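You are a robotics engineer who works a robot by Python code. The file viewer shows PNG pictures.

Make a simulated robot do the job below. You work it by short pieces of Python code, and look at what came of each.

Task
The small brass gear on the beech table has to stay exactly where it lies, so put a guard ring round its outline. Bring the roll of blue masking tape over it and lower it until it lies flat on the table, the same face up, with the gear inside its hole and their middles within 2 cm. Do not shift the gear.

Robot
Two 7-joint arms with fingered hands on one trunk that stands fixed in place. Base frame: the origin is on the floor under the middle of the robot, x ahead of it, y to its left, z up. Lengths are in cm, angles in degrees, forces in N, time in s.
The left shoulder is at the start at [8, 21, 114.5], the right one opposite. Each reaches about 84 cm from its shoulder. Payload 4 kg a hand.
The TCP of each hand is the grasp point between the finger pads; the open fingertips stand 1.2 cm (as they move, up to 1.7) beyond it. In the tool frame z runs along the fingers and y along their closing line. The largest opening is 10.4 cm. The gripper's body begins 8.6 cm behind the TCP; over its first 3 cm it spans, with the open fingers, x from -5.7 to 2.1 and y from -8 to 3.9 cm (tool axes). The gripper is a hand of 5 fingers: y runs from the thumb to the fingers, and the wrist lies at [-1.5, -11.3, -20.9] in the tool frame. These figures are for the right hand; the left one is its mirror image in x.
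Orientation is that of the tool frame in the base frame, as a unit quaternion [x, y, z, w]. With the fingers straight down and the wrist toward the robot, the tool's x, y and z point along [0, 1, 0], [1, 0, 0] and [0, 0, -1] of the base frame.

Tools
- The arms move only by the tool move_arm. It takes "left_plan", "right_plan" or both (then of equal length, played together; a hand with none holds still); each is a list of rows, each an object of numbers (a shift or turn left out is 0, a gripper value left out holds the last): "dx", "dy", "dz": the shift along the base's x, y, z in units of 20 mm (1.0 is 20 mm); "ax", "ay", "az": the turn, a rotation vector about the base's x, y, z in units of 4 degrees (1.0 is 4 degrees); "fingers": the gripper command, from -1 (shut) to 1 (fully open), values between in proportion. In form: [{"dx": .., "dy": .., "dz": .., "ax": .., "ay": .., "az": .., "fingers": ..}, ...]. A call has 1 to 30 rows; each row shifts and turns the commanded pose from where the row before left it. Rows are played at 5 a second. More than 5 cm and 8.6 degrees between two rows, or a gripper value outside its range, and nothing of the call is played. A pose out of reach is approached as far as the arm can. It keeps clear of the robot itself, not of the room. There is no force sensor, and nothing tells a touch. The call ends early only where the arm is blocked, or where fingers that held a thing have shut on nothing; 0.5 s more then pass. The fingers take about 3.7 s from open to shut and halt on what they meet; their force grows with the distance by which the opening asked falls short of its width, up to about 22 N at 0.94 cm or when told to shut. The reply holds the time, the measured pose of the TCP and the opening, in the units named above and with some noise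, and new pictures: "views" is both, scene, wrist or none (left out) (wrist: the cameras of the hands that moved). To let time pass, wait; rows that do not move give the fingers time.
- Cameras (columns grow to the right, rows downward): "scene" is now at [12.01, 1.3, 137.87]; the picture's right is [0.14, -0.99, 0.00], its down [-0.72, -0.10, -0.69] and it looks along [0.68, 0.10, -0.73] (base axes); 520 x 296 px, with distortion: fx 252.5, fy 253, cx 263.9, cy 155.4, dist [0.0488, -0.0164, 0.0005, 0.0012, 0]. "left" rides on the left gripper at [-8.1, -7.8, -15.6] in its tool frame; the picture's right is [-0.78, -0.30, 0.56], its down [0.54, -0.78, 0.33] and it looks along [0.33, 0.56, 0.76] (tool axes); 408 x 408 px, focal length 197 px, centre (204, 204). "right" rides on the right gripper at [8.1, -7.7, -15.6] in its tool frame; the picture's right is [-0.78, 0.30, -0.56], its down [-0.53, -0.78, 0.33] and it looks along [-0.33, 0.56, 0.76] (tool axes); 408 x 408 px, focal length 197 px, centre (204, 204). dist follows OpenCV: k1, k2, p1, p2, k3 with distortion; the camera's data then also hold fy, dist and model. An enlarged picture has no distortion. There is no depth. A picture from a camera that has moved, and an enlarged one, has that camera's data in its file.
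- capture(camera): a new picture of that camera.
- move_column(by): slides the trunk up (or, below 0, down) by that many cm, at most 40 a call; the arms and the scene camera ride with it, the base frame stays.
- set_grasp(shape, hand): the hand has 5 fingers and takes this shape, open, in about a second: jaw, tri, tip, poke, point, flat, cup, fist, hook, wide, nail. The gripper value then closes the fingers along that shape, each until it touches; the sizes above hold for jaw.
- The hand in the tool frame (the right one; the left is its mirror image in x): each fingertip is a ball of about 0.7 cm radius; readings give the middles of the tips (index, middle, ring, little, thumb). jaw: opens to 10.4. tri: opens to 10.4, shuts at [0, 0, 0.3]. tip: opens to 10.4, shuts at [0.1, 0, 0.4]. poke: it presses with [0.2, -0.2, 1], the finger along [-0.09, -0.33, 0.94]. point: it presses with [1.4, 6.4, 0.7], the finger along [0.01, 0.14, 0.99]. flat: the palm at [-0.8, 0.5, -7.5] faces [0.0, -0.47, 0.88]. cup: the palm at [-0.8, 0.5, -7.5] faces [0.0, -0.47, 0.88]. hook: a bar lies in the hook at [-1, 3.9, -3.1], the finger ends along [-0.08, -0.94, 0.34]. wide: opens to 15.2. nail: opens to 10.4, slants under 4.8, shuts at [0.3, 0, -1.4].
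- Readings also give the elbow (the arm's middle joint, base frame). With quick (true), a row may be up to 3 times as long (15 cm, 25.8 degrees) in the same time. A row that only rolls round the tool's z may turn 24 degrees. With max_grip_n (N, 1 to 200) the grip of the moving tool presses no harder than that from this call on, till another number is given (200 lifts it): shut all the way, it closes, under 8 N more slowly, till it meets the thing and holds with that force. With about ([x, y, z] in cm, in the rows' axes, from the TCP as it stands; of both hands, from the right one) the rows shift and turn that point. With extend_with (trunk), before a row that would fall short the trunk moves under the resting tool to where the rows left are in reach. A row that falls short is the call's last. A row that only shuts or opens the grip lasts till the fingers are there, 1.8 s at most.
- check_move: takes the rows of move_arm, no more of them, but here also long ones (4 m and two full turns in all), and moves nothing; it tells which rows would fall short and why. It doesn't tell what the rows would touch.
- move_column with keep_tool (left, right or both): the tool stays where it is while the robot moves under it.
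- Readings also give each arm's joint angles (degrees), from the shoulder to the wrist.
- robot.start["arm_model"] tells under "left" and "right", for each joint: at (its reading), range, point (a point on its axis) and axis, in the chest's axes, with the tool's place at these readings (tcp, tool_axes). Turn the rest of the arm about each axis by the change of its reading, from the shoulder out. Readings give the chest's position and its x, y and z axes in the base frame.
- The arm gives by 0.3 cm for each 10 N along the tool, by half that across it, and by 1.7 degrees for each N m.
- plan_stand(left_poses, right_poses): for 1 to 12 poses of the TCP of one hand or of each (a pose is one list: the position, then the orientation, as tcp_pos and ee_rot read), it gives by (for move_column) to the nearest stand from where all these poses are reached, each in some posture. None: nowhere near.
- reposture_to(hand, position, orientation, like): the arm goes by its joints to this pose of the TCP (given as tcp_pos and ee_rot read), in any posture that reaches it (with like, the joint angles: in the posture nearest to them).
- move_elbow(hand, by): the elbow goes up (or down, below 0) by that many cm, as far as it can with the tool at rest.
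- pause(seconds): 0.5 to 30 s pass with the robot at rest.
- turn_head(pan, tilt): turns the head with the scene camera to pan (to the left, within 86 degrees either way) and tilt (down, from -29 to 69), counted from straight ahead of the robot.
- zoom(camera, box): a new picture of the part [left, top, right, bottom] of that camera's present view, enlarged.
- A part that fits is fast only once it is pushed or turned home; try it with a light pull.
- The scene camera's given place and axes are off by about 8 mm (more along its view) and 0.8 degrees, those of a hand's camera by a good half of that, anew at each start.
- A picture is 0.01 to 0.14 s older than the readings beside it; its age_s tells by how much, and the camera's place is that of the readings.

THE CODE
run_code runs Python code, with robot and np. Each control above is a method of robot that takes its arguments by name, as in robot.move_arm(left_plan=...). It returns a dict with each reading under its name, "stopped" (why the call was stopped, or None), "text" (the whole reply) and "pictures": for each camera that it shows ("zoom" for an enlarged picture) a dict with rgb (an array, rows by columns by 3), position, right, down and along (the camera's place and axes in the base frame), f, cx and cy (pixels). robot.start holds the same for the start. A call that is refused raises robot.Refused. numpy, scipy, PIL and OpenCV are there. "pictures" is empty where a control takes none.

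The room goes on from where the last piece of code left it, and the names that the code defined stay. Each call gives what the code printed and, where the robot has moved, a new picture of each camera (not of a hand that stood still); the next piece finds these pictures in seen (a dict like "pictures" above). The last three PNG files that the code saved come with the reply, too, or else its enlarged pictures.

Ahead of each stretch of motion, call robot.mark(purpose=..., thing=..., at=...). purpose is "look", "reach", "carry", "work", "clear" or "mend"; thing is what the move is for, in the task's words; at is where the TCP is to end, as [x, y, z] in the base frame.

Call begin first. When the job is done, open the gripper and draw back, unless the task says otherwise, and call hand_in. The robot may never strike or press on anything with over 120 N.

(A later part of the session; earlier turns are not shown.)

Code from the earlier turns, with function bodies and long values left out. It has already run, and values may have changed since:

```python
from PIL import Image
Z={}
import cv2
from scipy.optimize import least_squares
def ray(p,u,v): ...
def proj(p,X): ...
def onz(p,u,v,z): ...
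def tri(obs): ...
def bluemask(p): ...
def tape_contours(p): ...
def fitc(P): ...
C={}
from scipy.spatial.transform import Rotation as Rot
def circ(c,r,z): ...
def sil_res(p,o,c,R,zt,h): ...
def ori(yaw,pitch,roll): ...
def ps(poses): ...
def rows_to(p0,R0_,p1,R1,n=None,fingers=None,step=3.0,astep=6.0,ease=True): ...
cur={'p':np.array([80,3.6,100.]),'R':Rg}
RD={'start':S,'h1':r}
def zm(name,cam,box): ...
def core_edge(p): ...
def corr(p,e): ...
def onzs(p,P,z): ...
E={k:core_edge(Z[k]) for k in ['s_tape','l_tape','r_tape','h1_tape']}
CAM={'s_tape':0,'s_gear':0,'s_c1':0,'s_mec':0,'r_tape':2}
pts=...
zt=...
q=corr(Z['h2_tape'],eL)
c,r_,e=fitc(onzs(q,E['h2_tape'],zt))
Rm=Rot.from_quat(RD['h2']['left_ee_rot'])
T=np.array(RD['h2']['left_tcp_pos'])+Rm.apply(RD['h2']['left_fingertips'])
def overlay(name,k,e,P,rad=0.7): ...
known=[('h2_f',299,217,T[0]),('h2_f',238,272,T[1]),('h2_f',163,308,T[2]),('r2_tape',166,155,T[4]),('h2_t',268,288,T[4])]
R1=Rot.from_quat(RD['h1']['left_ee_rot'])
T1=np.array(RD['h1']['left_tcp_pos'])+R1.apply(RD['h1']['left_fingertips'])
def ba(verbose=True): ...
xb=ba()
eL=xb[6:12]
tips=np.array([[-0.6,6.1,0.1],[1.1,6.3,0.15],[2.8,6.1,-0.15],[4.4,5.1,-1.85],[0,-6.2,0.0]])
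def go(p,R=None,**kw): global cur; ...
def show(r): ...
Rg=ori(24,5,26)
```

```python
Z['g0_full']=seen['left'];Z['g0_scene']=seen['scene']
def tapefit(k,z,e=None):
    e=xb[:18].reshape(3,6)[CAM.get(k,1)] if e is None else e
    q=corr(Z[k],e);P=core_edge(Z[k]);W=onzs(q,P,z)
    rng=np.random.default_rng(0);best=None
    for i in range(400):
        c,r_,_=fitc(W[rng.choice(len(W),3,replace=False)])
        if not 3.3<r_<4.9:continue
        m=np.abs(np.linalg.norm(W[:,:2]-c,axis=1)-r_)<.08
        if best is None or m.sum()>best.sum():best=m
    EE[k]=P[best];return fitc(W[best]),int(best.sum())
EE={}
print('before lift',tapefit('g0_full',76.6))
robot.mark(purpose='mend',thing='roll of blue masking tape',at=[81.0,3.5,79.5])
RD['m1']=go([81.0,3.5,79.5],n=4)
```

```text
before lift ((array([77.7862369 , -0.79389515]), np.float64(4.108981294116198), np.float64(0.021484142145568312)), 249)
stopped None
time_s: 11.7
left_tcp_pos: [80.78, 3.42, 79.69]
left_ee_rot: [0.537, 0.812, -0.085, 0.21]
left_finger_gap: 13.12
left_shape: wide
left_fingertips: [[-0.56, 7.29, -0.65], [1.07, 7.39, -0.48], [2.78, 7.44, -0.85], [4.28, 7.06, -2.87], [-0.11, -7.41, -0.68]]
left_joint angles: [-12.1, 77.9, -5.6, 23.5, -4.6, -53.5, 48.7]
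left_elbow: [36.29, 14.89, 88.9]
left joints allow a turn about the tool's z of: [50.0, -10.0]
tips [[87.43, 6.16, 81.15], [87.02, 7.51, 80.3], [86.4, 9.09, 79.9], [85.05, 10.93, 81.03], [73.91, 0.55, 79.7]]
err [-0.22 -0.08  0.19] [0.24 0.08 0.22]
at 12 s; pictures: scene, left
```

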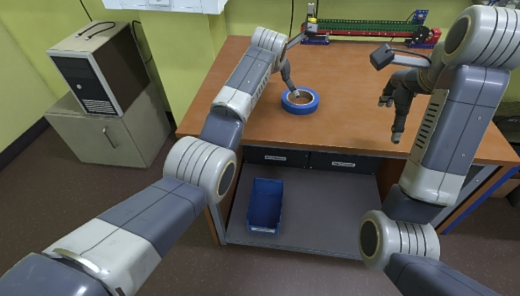

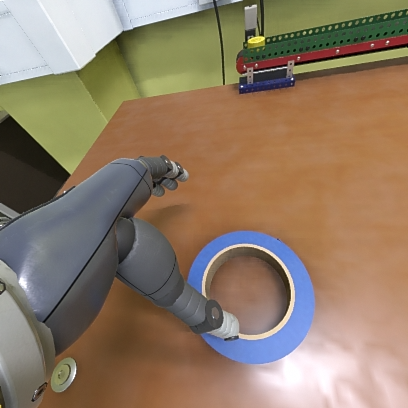

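```python
Z['m1_full']=seen['left']
zm('m1_tape','left',[180,225,324,369]);zm('s3_tape','scene',[262,78,340,122]);CAM['s3_tape']=0
zm('m1_disc','left',[28,340,96,408])
Z['r3']=robot.capture(camera='right')['pictures']['right'];CAM['r3']=2
for k in ['m1_full','m1_tape','s3_tape','r3']:print(k,tapefit(k,76.6))
print('disc',onz(corr(Z['m1_full'],eL),62,373.5,74.48))
print('far corner',onz(corr(Z['m1_full'],eL),123.5,101,74.15),onz(corr(Z['h2_full'],eL),115,117.5,74.15))
Image.fromarray(Z['m1_tape']['rgb']).save('a.png');Image.fromarray(Z['m1_disc']['rgb']).save('b.png');Image.fromarray(Z['r3']['rgb']).save('c.png')
```

```text
m1_full ((array([77.66667299, -0.37547461]), np.float64(4.1620393566930876), np.float64(0.024029404512707457)), 219)
m1_tape ((array([77.6641424 , -0.37762148]), np.float64(4.137027155199041), np.float64(0.009098184860273643)), 611)
s3_tape ((array([77.65394428, -0.35149414]), np.float64(4.1173123360171795), np.float64(0.020575089724841397)), 342)
r3 ((array([77.2887873 ,  0.10752028]), np.float64(3.625357024912119), np.float64(0.024897422414682627)), 9)
disc [69.07015291 16.65935927 74.48      ]
far corner [125.30267075  32.92234374  74.15      ] [124.70981513  32.45483849  74.15      ]
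at 12 s; pictures: a.png, b.png, c.png
```

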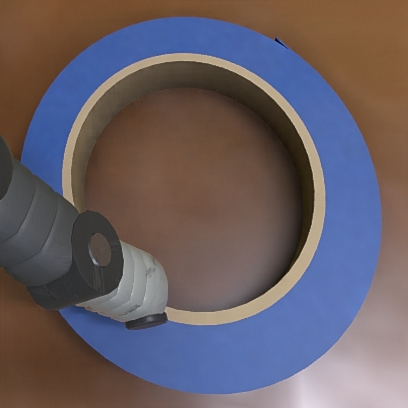

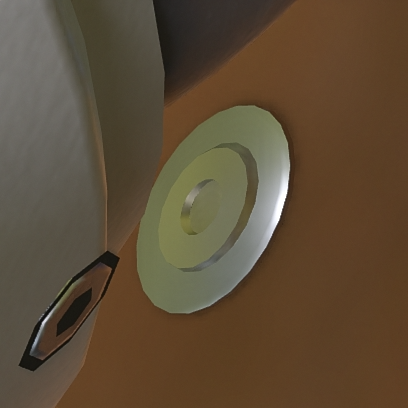

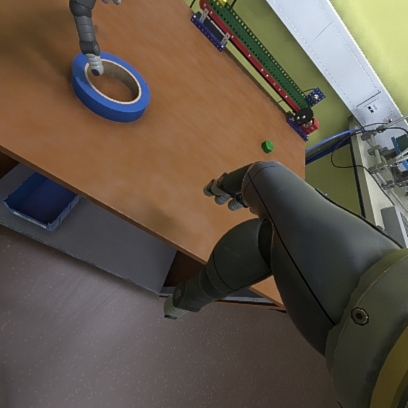

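```python
Rg=ori(18,4,23)
def gpose(c,R,z,off=0.8):
    xh=R.apply([1,0,0]);xh[2]=0;xh/=np.linalg.norm(xh);return np.r_[c[:2],z]-off*xh
pg=gpose([77.65+0.15,-0.37],Rg,75.75)
print(pg,robot.check_move(left_plan=rows_to(cur['p'],cur['R'],pg,Rg))['text'])
robot.mark(purpose='reach',thing='roll of blue masking tape',at=[float(v) for v in pg])
RD['m2']=go([pg[0],pg[1],78.8],Rg,n=4)
zm('m2_tape','left',[135,170,295,330]);(c,r_,e),n=tapefit('m2_tape',76.65);print(c,r_,e,n)
if np.linalg.norm(c-[77.65,-0.37])<0.4:
    RD['g1']=go(pg,n=4)
    zm('g1_tape','left',[125,150,295,320]);print(tapefit('g1_tape',76.65))
    zm('g1_r','right',[45,10,175,140]);zm('g1_s','scene',[262,72,345,124])
```

```text
[78.02458664 -1.13782865 75.75      ] every row is in reach
left fingertips at the last pose, as now bent (base frame): [[84.8, 0.8, 77.2], [84.5, 2.3, 76.4], [84.0, 3.9, 76.1], [82.8, 5.8, 77.4], [70.7, -3.3, 76.0]]
stopped None
time_s: 12.9
left_tcp_pos: [77.93, -1.22, 78.9]
left_ee_rot: [0.58, 0.789, -0.087, 0.183]
left_finger_gap: 13.12
left_shape: wide
left_fingertips: [[-0.56, 7.29, -0.65], [1.07, 7.39, -0.48], [2.78, 7.44, -0.85], [4.28, 7.06, -2.87], [-0.11, -7.41, -0.68]]
left_joint angles: [-15.8, 75.2, -6.2, 28.9, -3.7, -58.3, 45.8]
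left_elbow: [35.26, 13.29, 87.87]
left joints allow a turn about the tool's z of: [60.0, -20.0]
tips [[84.86, 0.79, 80.26], [84.56, 2.2, 79.48], [84.09, 3.85, 79.15], [82.96, 5.77, 80.4], [70.81, -3.39, 79.01]]
err [-0.09 -0.08  0.1 ] [ 0.09 -0.29  0.24]
[77.54437629 -0.37663852] 4.085550668045769 0.012636915163085804 376
stopped None
time_s: 14.1
left_tcp_pos: [77.9, -1.16, 75.76]
left_ee_rot: [0.58, 0.789, -0.087, 0.183]
left_finger_gap: 13.12
left_shape: wide
left_fingertips: [[-0.56, 7.29, -0.65], [1.07, 7.39, -0.48], [2.78, 7.44, -0.85], [4.28, 7.06, -2.87], [-0.11, -7.41, -0.68]]
left_joint angles: [-15.8, 72.4, -6.3, 28.2, -4.1, -54.8, 46.4]
left_elbow: [34.78, 13.71, 86.22]
left joints allow a turn about the tool's z of: [60.0, -20.0]
tips [[84.83, 0.85, 77.12], [84.53, 2.26, 76.34], [84.06, 3.91, 76.01], [82.93, 5.83, 77.26], [70.78, -3.33, 75.87]]
err [-0.12 -0.02  0.01] [ 0.09 -0.29  0.24]
((array([77.64473605, -0.46999043]), np.float64(4.083558141816613), np.float64(0.01153018392244297)), 356)
at 14 s; pictures: scene, left, 100_zoom.png, 101_zoom.png, 102_zoom.png
```

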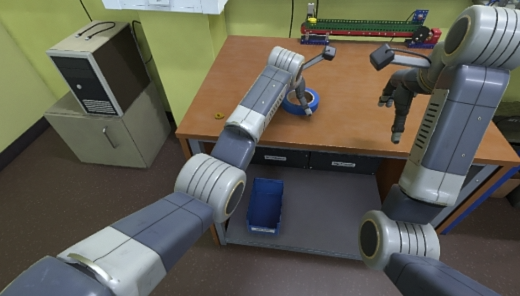

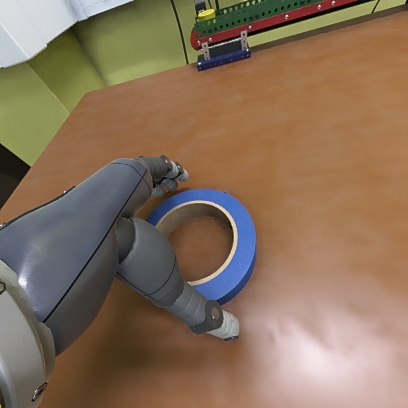

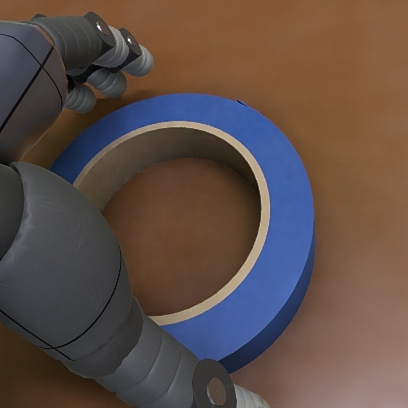

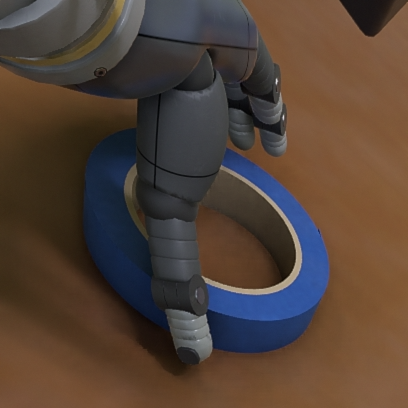

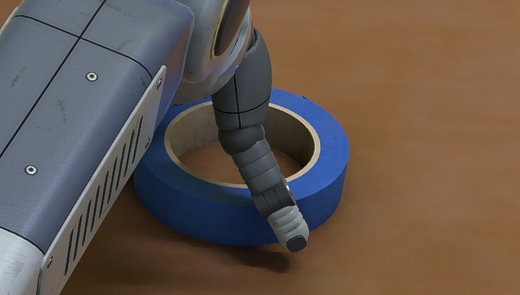

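```python
zm('s3_gear','scene',[195,100,252,132]);CAM['s3_gear']=0
Rg=ori(18,2.5,22.5)
rows=rows_to(cur['p'],cur['R'],[77.95,-1.17,75.68],Rg,n=2,fingers=0.6)+[dict(fingers=-1.0)]
r=robot.move_arm(left_plan=rows,max_grip_n=12);cur={'p':np.array([77.95,-1.17,75.68]),'R':Rg};show(r);RD['g2']=r
zm('g2_tape','left',[125,150,295,320]);print(tapefit('g2_tape',76.6))
zm('g2_r','right',[45,10,175,140])
```

```text
stopped None
time_s: 16.2
left_tcp_pos: [77.76, -1.23, 75.87]
left_ee_rot: [0.579, 0.791, -0.095, 0.174]
left_finger_gap: 9.86
left_shape: wide
left_fingertips: [[-0.58, 5.98, 0.19], [1.07, 6.03, 0.41], [2.8, 5.73, -0.02], [4.29, 5.29, -1.73], [-0.11, -6.11, 0.13]]
left_joint angles: [-15.8, 73.8, -5.9, 26.2, -3.5, -55.5, 46.0]
left_elbow: [35.24, 13.48, 87.13]
left joints allow a turn about the tool's z of: [60.0, -20.0]
tips [[83.62, 0.05, 76.22], [83.26, 1.45, 75.39], [82.44, 3.03, 75.1], [81.34, 4.81, 76.08], [72.01, -3.28, 75.48]]
err [-0.19 -0.06  0.19] [-0.04 -0.47  0.17]
((array([77.70798134, -0.39315548]), np.float64(4.1038163268733), np.float64(0.01486541164851732)), 303)
at 16 s; pictures: scene, left, 104_zoom.png, 106_zoom.png, 107_zoom.png
```

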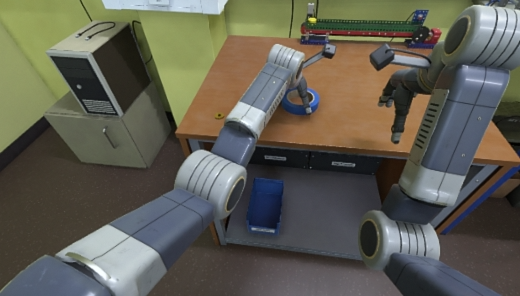

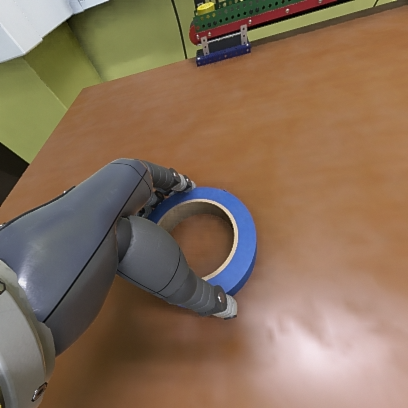

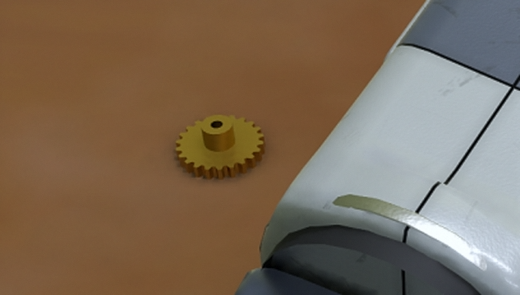

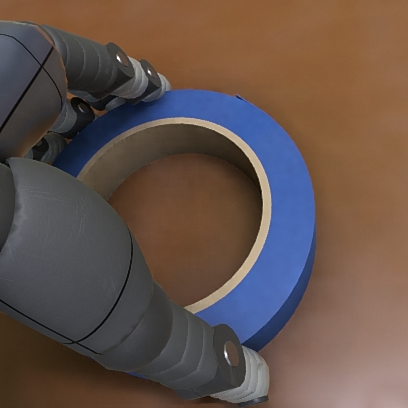

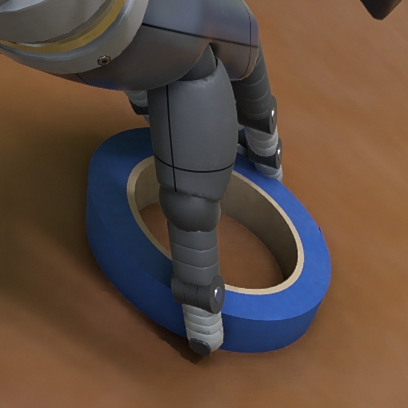

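```python
print('gear now',onz(corr(Z['s3_gear'],xb[:6]),216.5,124.5,75.16))
gear=np.array([68.71,22.62]);disc=np.array([69.0,16.62]);u=(gear-disc)/np.linalg.norm(gear-disc)
tgt=gear+1.4*u;print(tgt)
pl=np.r_[tgt+np.array([77.76,-1.23])-[77.68,-0.39],75.8]
robot.mark(purpose='carry',thing='roll of blue masking tape',at=[float(v) for v in pl])
RD['c1']=go([77.7,-0.8,80.6],n=5)
zm('c1_tape','left',[125,150,295,320]);print(tapefit('c1_tape',76.6+RD['c1']['left_tcp_pos'][2]-75.87))
zm('c1_r','right',[55,0,185,130]);zm('c1_s','scene',[262,58,345,124])
print(robot.check_move(left_plan=rows_to(cur['p'],cur['R'],pl+[0,0,3],Rg)+rows_to(pl+[0,0,3],Rg,pl,Rg))['text'])
```

```text
gear now [68.62306208 22.63108094 75.16      ]
[68.64241223 24.01836758]
stopped None
time_s: 17.7
left_tcp_pos: [77.41, -0.84, 80.73]
left_ee_rot: [0.578, 0.792, -0.098, 0.172]
left_finger_gap: 9.89
left_shape: wide
left_fingertips: [[-0.58, 5.98, 0.19], [1.07, 6.03, 0.41], [2.8, 5.73, -0.02], [4.29, 5.29, -1.73], [0.0, -6.02, 0.12]]
left_joint angles: [-15.5, 77.5, -5.4, 28.7, -2.9, -61.8, 44.6]
left_elbow: [35.9, 13.35, 88.93]
left joints allow a turn about the tool's z of: [60.0, -20.0]
tips [[83.27, 0.45, 81.04], [82.9, 1.85, 80.2], [82.08, 3.43, 79.92], [80.98, 5.21, 80.9], [71.72, -2.77, 80.36]]
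err [-0.29 -0.04  0.13] [-0.19 -0.06  0.25]
((array([7.74646286e+01, 1.44519544e-02]), np.float64(4.106478734915334), np.float64(0.013490083350791318)), 297)
every row is in reach
left fingertips at the last pose, as now bent (base frame): [[74.4, 24.4, 76.2], [74.0, 25.8, 75.4], [73.2, 27.4, 75.1], [72.1, 29.2, 76.1], [62.8, 21.2, 75.5]]
at 18 s; pictures: scene, left, 110_zoom.png, 111_zoom.png, 112_zoom.png
```

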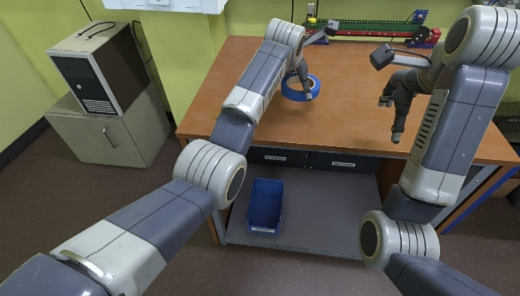

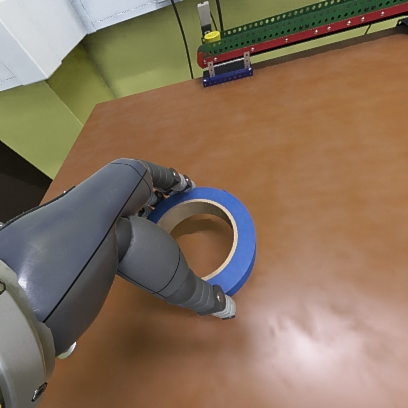

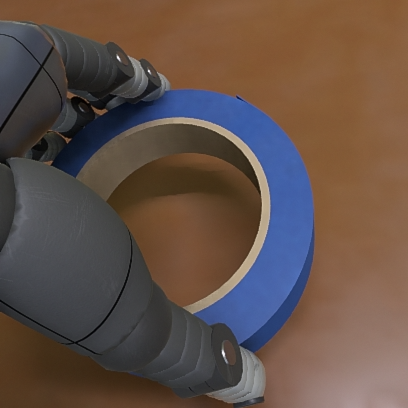

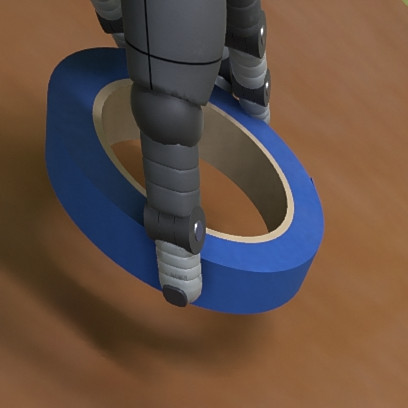

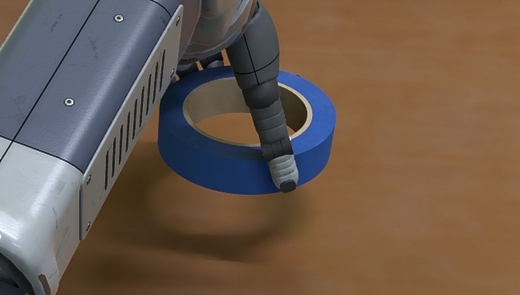

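```python
RD['c2']=go([68.65,23.17,78.8],n=11)
zm('c2_tape','left',[125,150,295,320]);print(tapefit('c2_tape',76.6+RD['c2']['left_tcp_pos'][2]-75.87))
zm('c2_s','scene',[175,80,270,140])
```

```text
stopped None
time_s: 20.7
left_tcp_pos: [68.45, 23.25, 79.02]
left_ee_rot: [0.578, 0.792, -0.098, 0.172]
left_finger_gap: 9.88
left_shape: wide
left_fingertips: [[-0.61, 5.92, 0.19], [1.01, 5.89, 0.39], [2.82, 5.64, 0.03], [4.29, 5.29, -1.73], [0.11, -6.32, -0.02]]
left_joint angles: [8.2, 53.8, 1.7, 71.9, 11.0, -82.3, 18.5]
left_elbow: [31.01, 24.56, 78.46]
left joints allow a turn about the tool's z of: [90.0, -90.0]
tips [[74.26, 24.5, 79.34], [73.82, 25.85, 78.53], [73.04, 27.49, 78.15], [72.02, 29.3, 79.19], [62.42, 21.38, 78.72]]
err [-0.2   0.08  0.22] [-0.19 -0.06  0.25]
((array([68.17374017, 23.87478639]), np.float64(4.051091491427752), np.float64(0.013703084247284019)), 307)
at 21 s; pictures: scene, left, 116_zoom.png, 117_zoom.png
```

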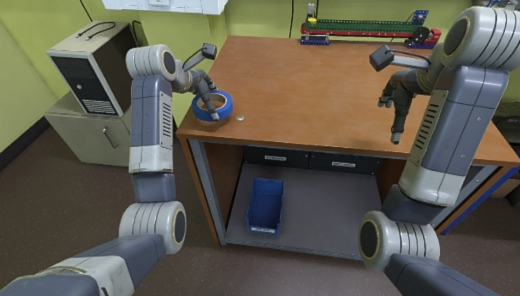

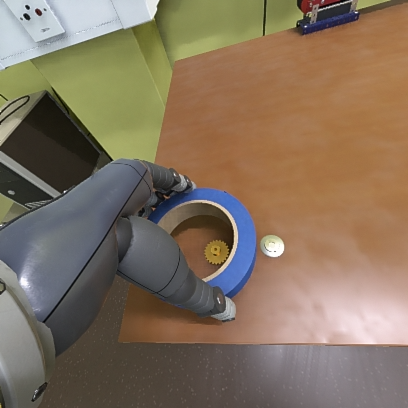

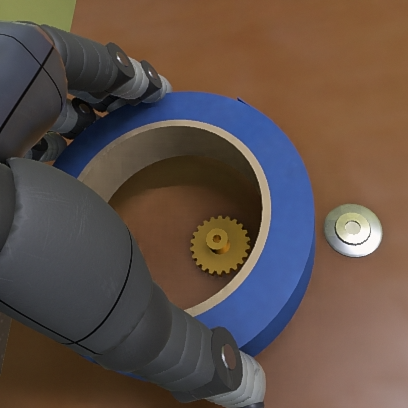

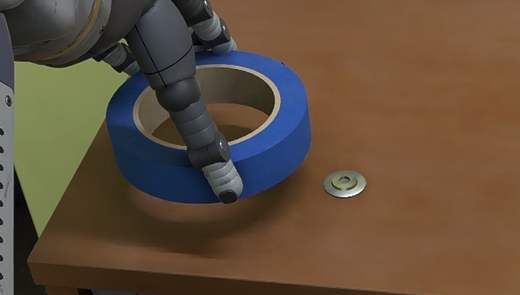

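```python
CAM['c2_s']=0
def ring3d(keys,z0):
    Ps={}
    for k in keys:
        q=corr(Z[k],xb[:18].reshape(3,6)[CAM.get(k,1)]);(c,r_,e),n=tapefit(k,z0)
        P=core_edge(Z[k]);W=onzs(q,P,z0);P=P[np.abs(np.linalg.norm(W[:,:2]-c,axis=1)-r_)<.2];Ps[k]=(q,P)
    def res(x):
        n=np.array([x[3],x[4],1.]);n/=np.linalg.norm(n);out=[]
        for k,(q,P) in Ps.items():
            d=q['along']+np.outer((P[:,0]-q['cx'])/q['f'],q['right'])+np.outer((P[:,1]-q['cy'])/q['f'],q['down'])
            cc=x[:3]+(x[5:8] if CAM.get(k,1)!=1 else 0)
            t=((cc-q['position'])@n)/(d@n);W=q['position']+d*t[:,None]
            out+=list((np.linalg.norm(W-cc,axis=1)-4.085-0.5*t/q['f'])/.02/5)
        return np.r_[out,x[5:8]/.15]
    s=least_squares(res,np.r_[c,z0,0,0,0,0,0],loss='soft_l1',f_scale=.3)
    return np.round(s.x[:3],2),np.round(np.degrees(s.x[3:5]),1),np.round(s.x[5:],2)
print(ring3d(['c2_s','c2_tape'],79.6))
q=corr(Z['c2_tape'],eL)
print('hub',onz(q,217,238.5,75.16),'gear plate',onz(q,220,244.5,74.5),'disc top',onz(q,353,227.5,74.48),'disc rim',onz(q,353.3,231,74.25))
print('disc edges',onz(q,324,229,74.25),onz(q,383,233,74.25),'gear edges',onz(q,190,245,74.5),onz(q,250.5,245,74.5))
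print('disc scene',onz(corr(Z['c2_s'],xb[:6]),344.5,179.5,74.48))
```

```text
(array([68.28, 23.94, 79.52]), array([-0.1,  0. ]), array([-0.07, -0.  ,  0.04]))
hub [68.64093873 22.61131857 75.16      ] gear plate [68.5931395  22.59410054 74.5       ] disc top [68.91385373 16.63960333 74.48      ] disc rim [68.83893129 16.62886209 74.25      ]
disc edges [69.03810545 17.86433584 74.25      ] [68.64480697 15.41683919 74.25      ] gear edges [68.67898157 24.01576976 74.5       ] [68.46131135 21.19370004 74.5       ]
disc scene [68.96609849 16.63534742 74.48      ]
at 21 s; pictures: none, as the robot has not moved
```

```python
p1=np.array([68.9,23.23,77.3]);p2=np.array([68.9,23.23,75.92])
robot.mark(purpose='carry',thing='roll of blue masking tape',at=p2.tolist())
rows=rows_to(cur['p'],Rg,p1,Rg,n=3)+rows_to(p1,Rg,p2,Rg,n=4,ease=False)
r=robot.move_arm(left_plan=rows);cur['p']=p2;show(r);RD['c3']=r
zm('c3_tape','left',[125,150,300,325]);zm('c3_s','scene',[175,80,270,140]);CAM['c3_s']=0
print(ring3d(['c3_s','c3_tape'],76.6))
```

```text
stopped None
time_s: 22.6
left_tcp_pos: [68.76, 23.17, 76.06]
left_ee_rot: [0.579, 0.791, -0.096, 0.173]
left_finger_gap: 9.78
left_shape: wide
left_fingertips: [[-0.61, 5.92, 0.19], [1.01, 5.89, 0.39], [2.82, 5.64, 0.03], [4.29, 5.29, -1.73], [-0.03, -6.23, 0.06]]
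left_joint angles: [8.1, 51.0, 1.8, 70.6, 11.1, -78.1, 17.7]
left_elbow: [29.9, 24.12, 76.94]
left joints allow a turn about the tool's z of: [90.0, -90.0]
tips [[74.57, 24.41, 76.41], [74.14, 25.76, 75.6], [73.36, 27.4, 75.22], [72.34, 29.21, 76.26], [62.86, 21.18, 75.71]]
err [-0.14 -0.06  0.14] [-0.07 -0.31  0.14]
(array([68.73, 23.98, 76.64]), array([ 0.5, -0.9]), array([-0.05, -0.03,  0.  ]))
at 23 s; pictures: scene, left, 120_zoom.png, 121_zoom.png
```

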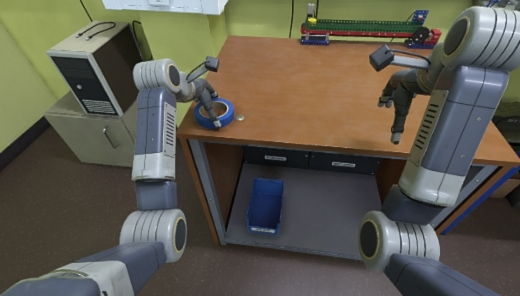

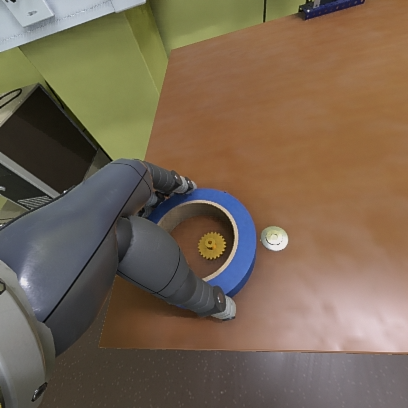

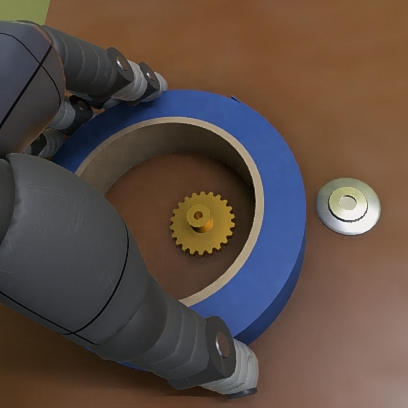

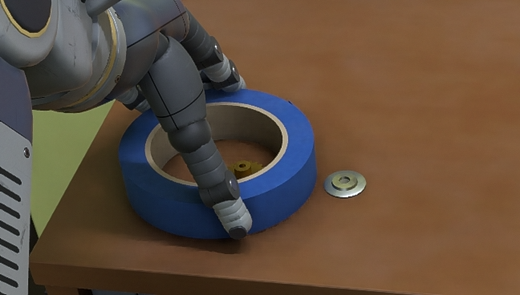

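```python
pe=np.array([65.5,23.2,89.0])
robot.mark(purpose='clear',thing='roll of blue masking tape',at=pe.tolist())
r=robot.move_arm(left_plan=[dict(fingers=0.8)]);show(r)
if r['left_finger_gap']>12.5:
    pm=cur['p']+[0,0,4]
    rows=rows_to(cur['p'],Rg,pm,Rg,n=3)+rows_to(pm,Rg,pe,Rg,n=4,ease=False)
    r=robot.move_arm(left_plan=rows);cur['p']=pe;show(r);RD['e']=r
```

```text
stopped None
time_s: 24.0
left_tcp_pos: [68.76, 23.19, 76.06]
left_ee_rot: [0.579, 0.791, -0.097, 0.172]
left_finger_gap: 13.68
left_shape: wide
left_fingertips: [[-0.55, 7.51, -0.67], [1.23, 7.54, -0.57], [2.79, 7.63, -1.03], [4.36, 7.04, -3.03], [-0.07, -7.7, -0.91]]
left_joint angles: [8.1, 51.0, 1.8, 70.5, 11.1, -78.2, 17.6]
left_elbow: [29.9, 24.12, 76.94]
left joints allow a turn about the tool's z of: [90.0, -90.0]
tips [[75.93, 25.27, 77.23], [75.5, 26.82, 76.46], [75.09, 28.39, 76.29], [73.78, 30.29, 77.5], [61.32, 21.06, 76.57]]
err [-0.14 -0.04  0.14] [-0.09 -0.16  0.11]
stopped None
time_s: 25.7
left_tcp_pos: [65.38, 23.22, 89.13]
left_ee_rot: [0.578, 0.792, -0.098, 0.172]
left_finger_gap: 13.72
left_shape: wide
left_fingertips: [[-0.55, 7.51, -0.67], [1.23, 7.54, -0.57], [2.79, 7.63, -1.03], [4.46, 7.25, -3.07], [0.05, -7.57, -0.87]]
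left_joint angles: [8.5, 64.2, 2.0, 77.8, 10.7, -98.3, 21.2]
left_elbow: [33.97, 24.51, 82.85]
left joints allow a turn about the tool's z of: [100.0, -100.0]
tips [[72.55, 25.32, 90.29], [72.11, 26.87, 89.51], [71.69, 28.43, 89.34], [70.55, 30.51, 90.56], [58.05, 21.2, 89.58]]
err [-0.12  0.02  0.13] [-0.19 -0.06  0.25]
at 26 s; pictures: scene, left
```

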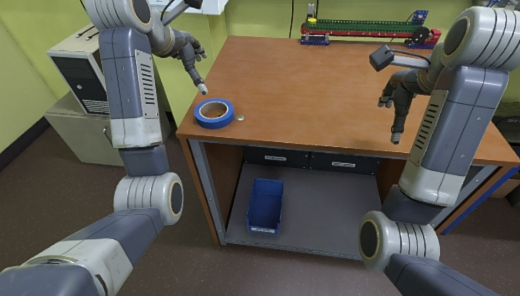

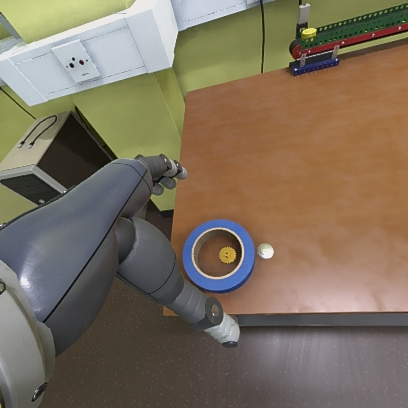

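```python
zm('e_tape','left',[175,202,283,310]);zm('e_s','scene',[180,90,262,137]);zm('e_gear','scene',[195,100,252,132]);CAM['e_s']=0
print(ring3d(['e_s','e_tape'],76.6),tapefit('e_tape',76.6))
q=corr(Z['e_tape'],eL);im=Z['e_tape']['rgb'].astype(int)
m=((im[...,1]-im[...,2]>50)&(im[...,2]<60)).astype(np.uint8)
n,lab,st,cen=cv2.connectedComponentsWithStats(m);i=1+np.argmax(st[1:,4]);print(st[i],cen[i])
g=onz(q,cen[i][0]+.5,cen[i][1]+.5,74.5);print('gear',g,'offset',np.linalg.norm(g[:2]-tapefit('e_tape',76.6)[0][0]))
```

```text
(array([68.44, 23.95, 76.57]), array([-0.2,  0.1]), array([ 0.02, -0.03,  0.02])) ((array([68.43268129, 23.94252349]), np.float64(4.102264530693426), np.float64(0.01162873911870905)), 560)
[ 167  170   60   60 2198] [195.50500455 198.1910828 ]
gear [68.5716959  22.71819078 74.5       ] offset 1.2321995160670154
at 26 s; pictures: 126_zoom.png, 127_zoom.png, 128_zoom.png
```

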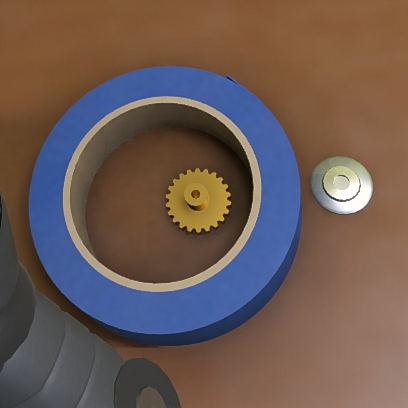

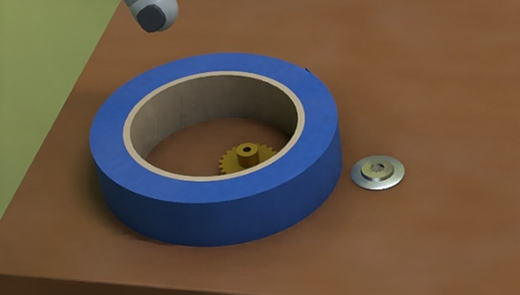

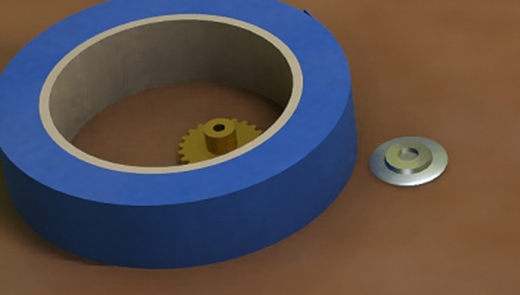

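```python
qs=corr(Z['e_gear'],xb[:6])
a=onz(qs,219.5,127.7,75.16);b=onz(qs,408.5,154,74.48);print('scene',a,b,a-b)
a=onz(q,195.5,194,75.16);b=onz(q,342,183,74.48);print('left',a,b,a-b,'offset',np.linalg.norm(a[:2]-[68.44,23.95]))
q0=corr(Z['s_gear'],xb[:6]);a=onz(q0,163.5,128.8,75.16);b=onz(q0,325.3,150.3,74.48);print('start',a,b,a-b)
```

```text
scene [68.61140957 22.59932457 75.16      ] [68.90670805 16.59186595 74.48      ] [-0.29529848  6.00745862  0.68      ]
left [68.54416625 22.65147225 75.16      ] [68.80254988 16.64312683 74.48      ] [-0.25838363  6.00834541  0.68      ] offset 1.3026990962247993
start [68.68007655 22.64078166 75.16      ] [69.00389931 16.62126438 74.48      ] [-0.32382275  6.01951728  0.68      ]
at 26 s; pictures: none, as the robot has not moved
```

Request:
hand_in()

```text
Handed in.
```

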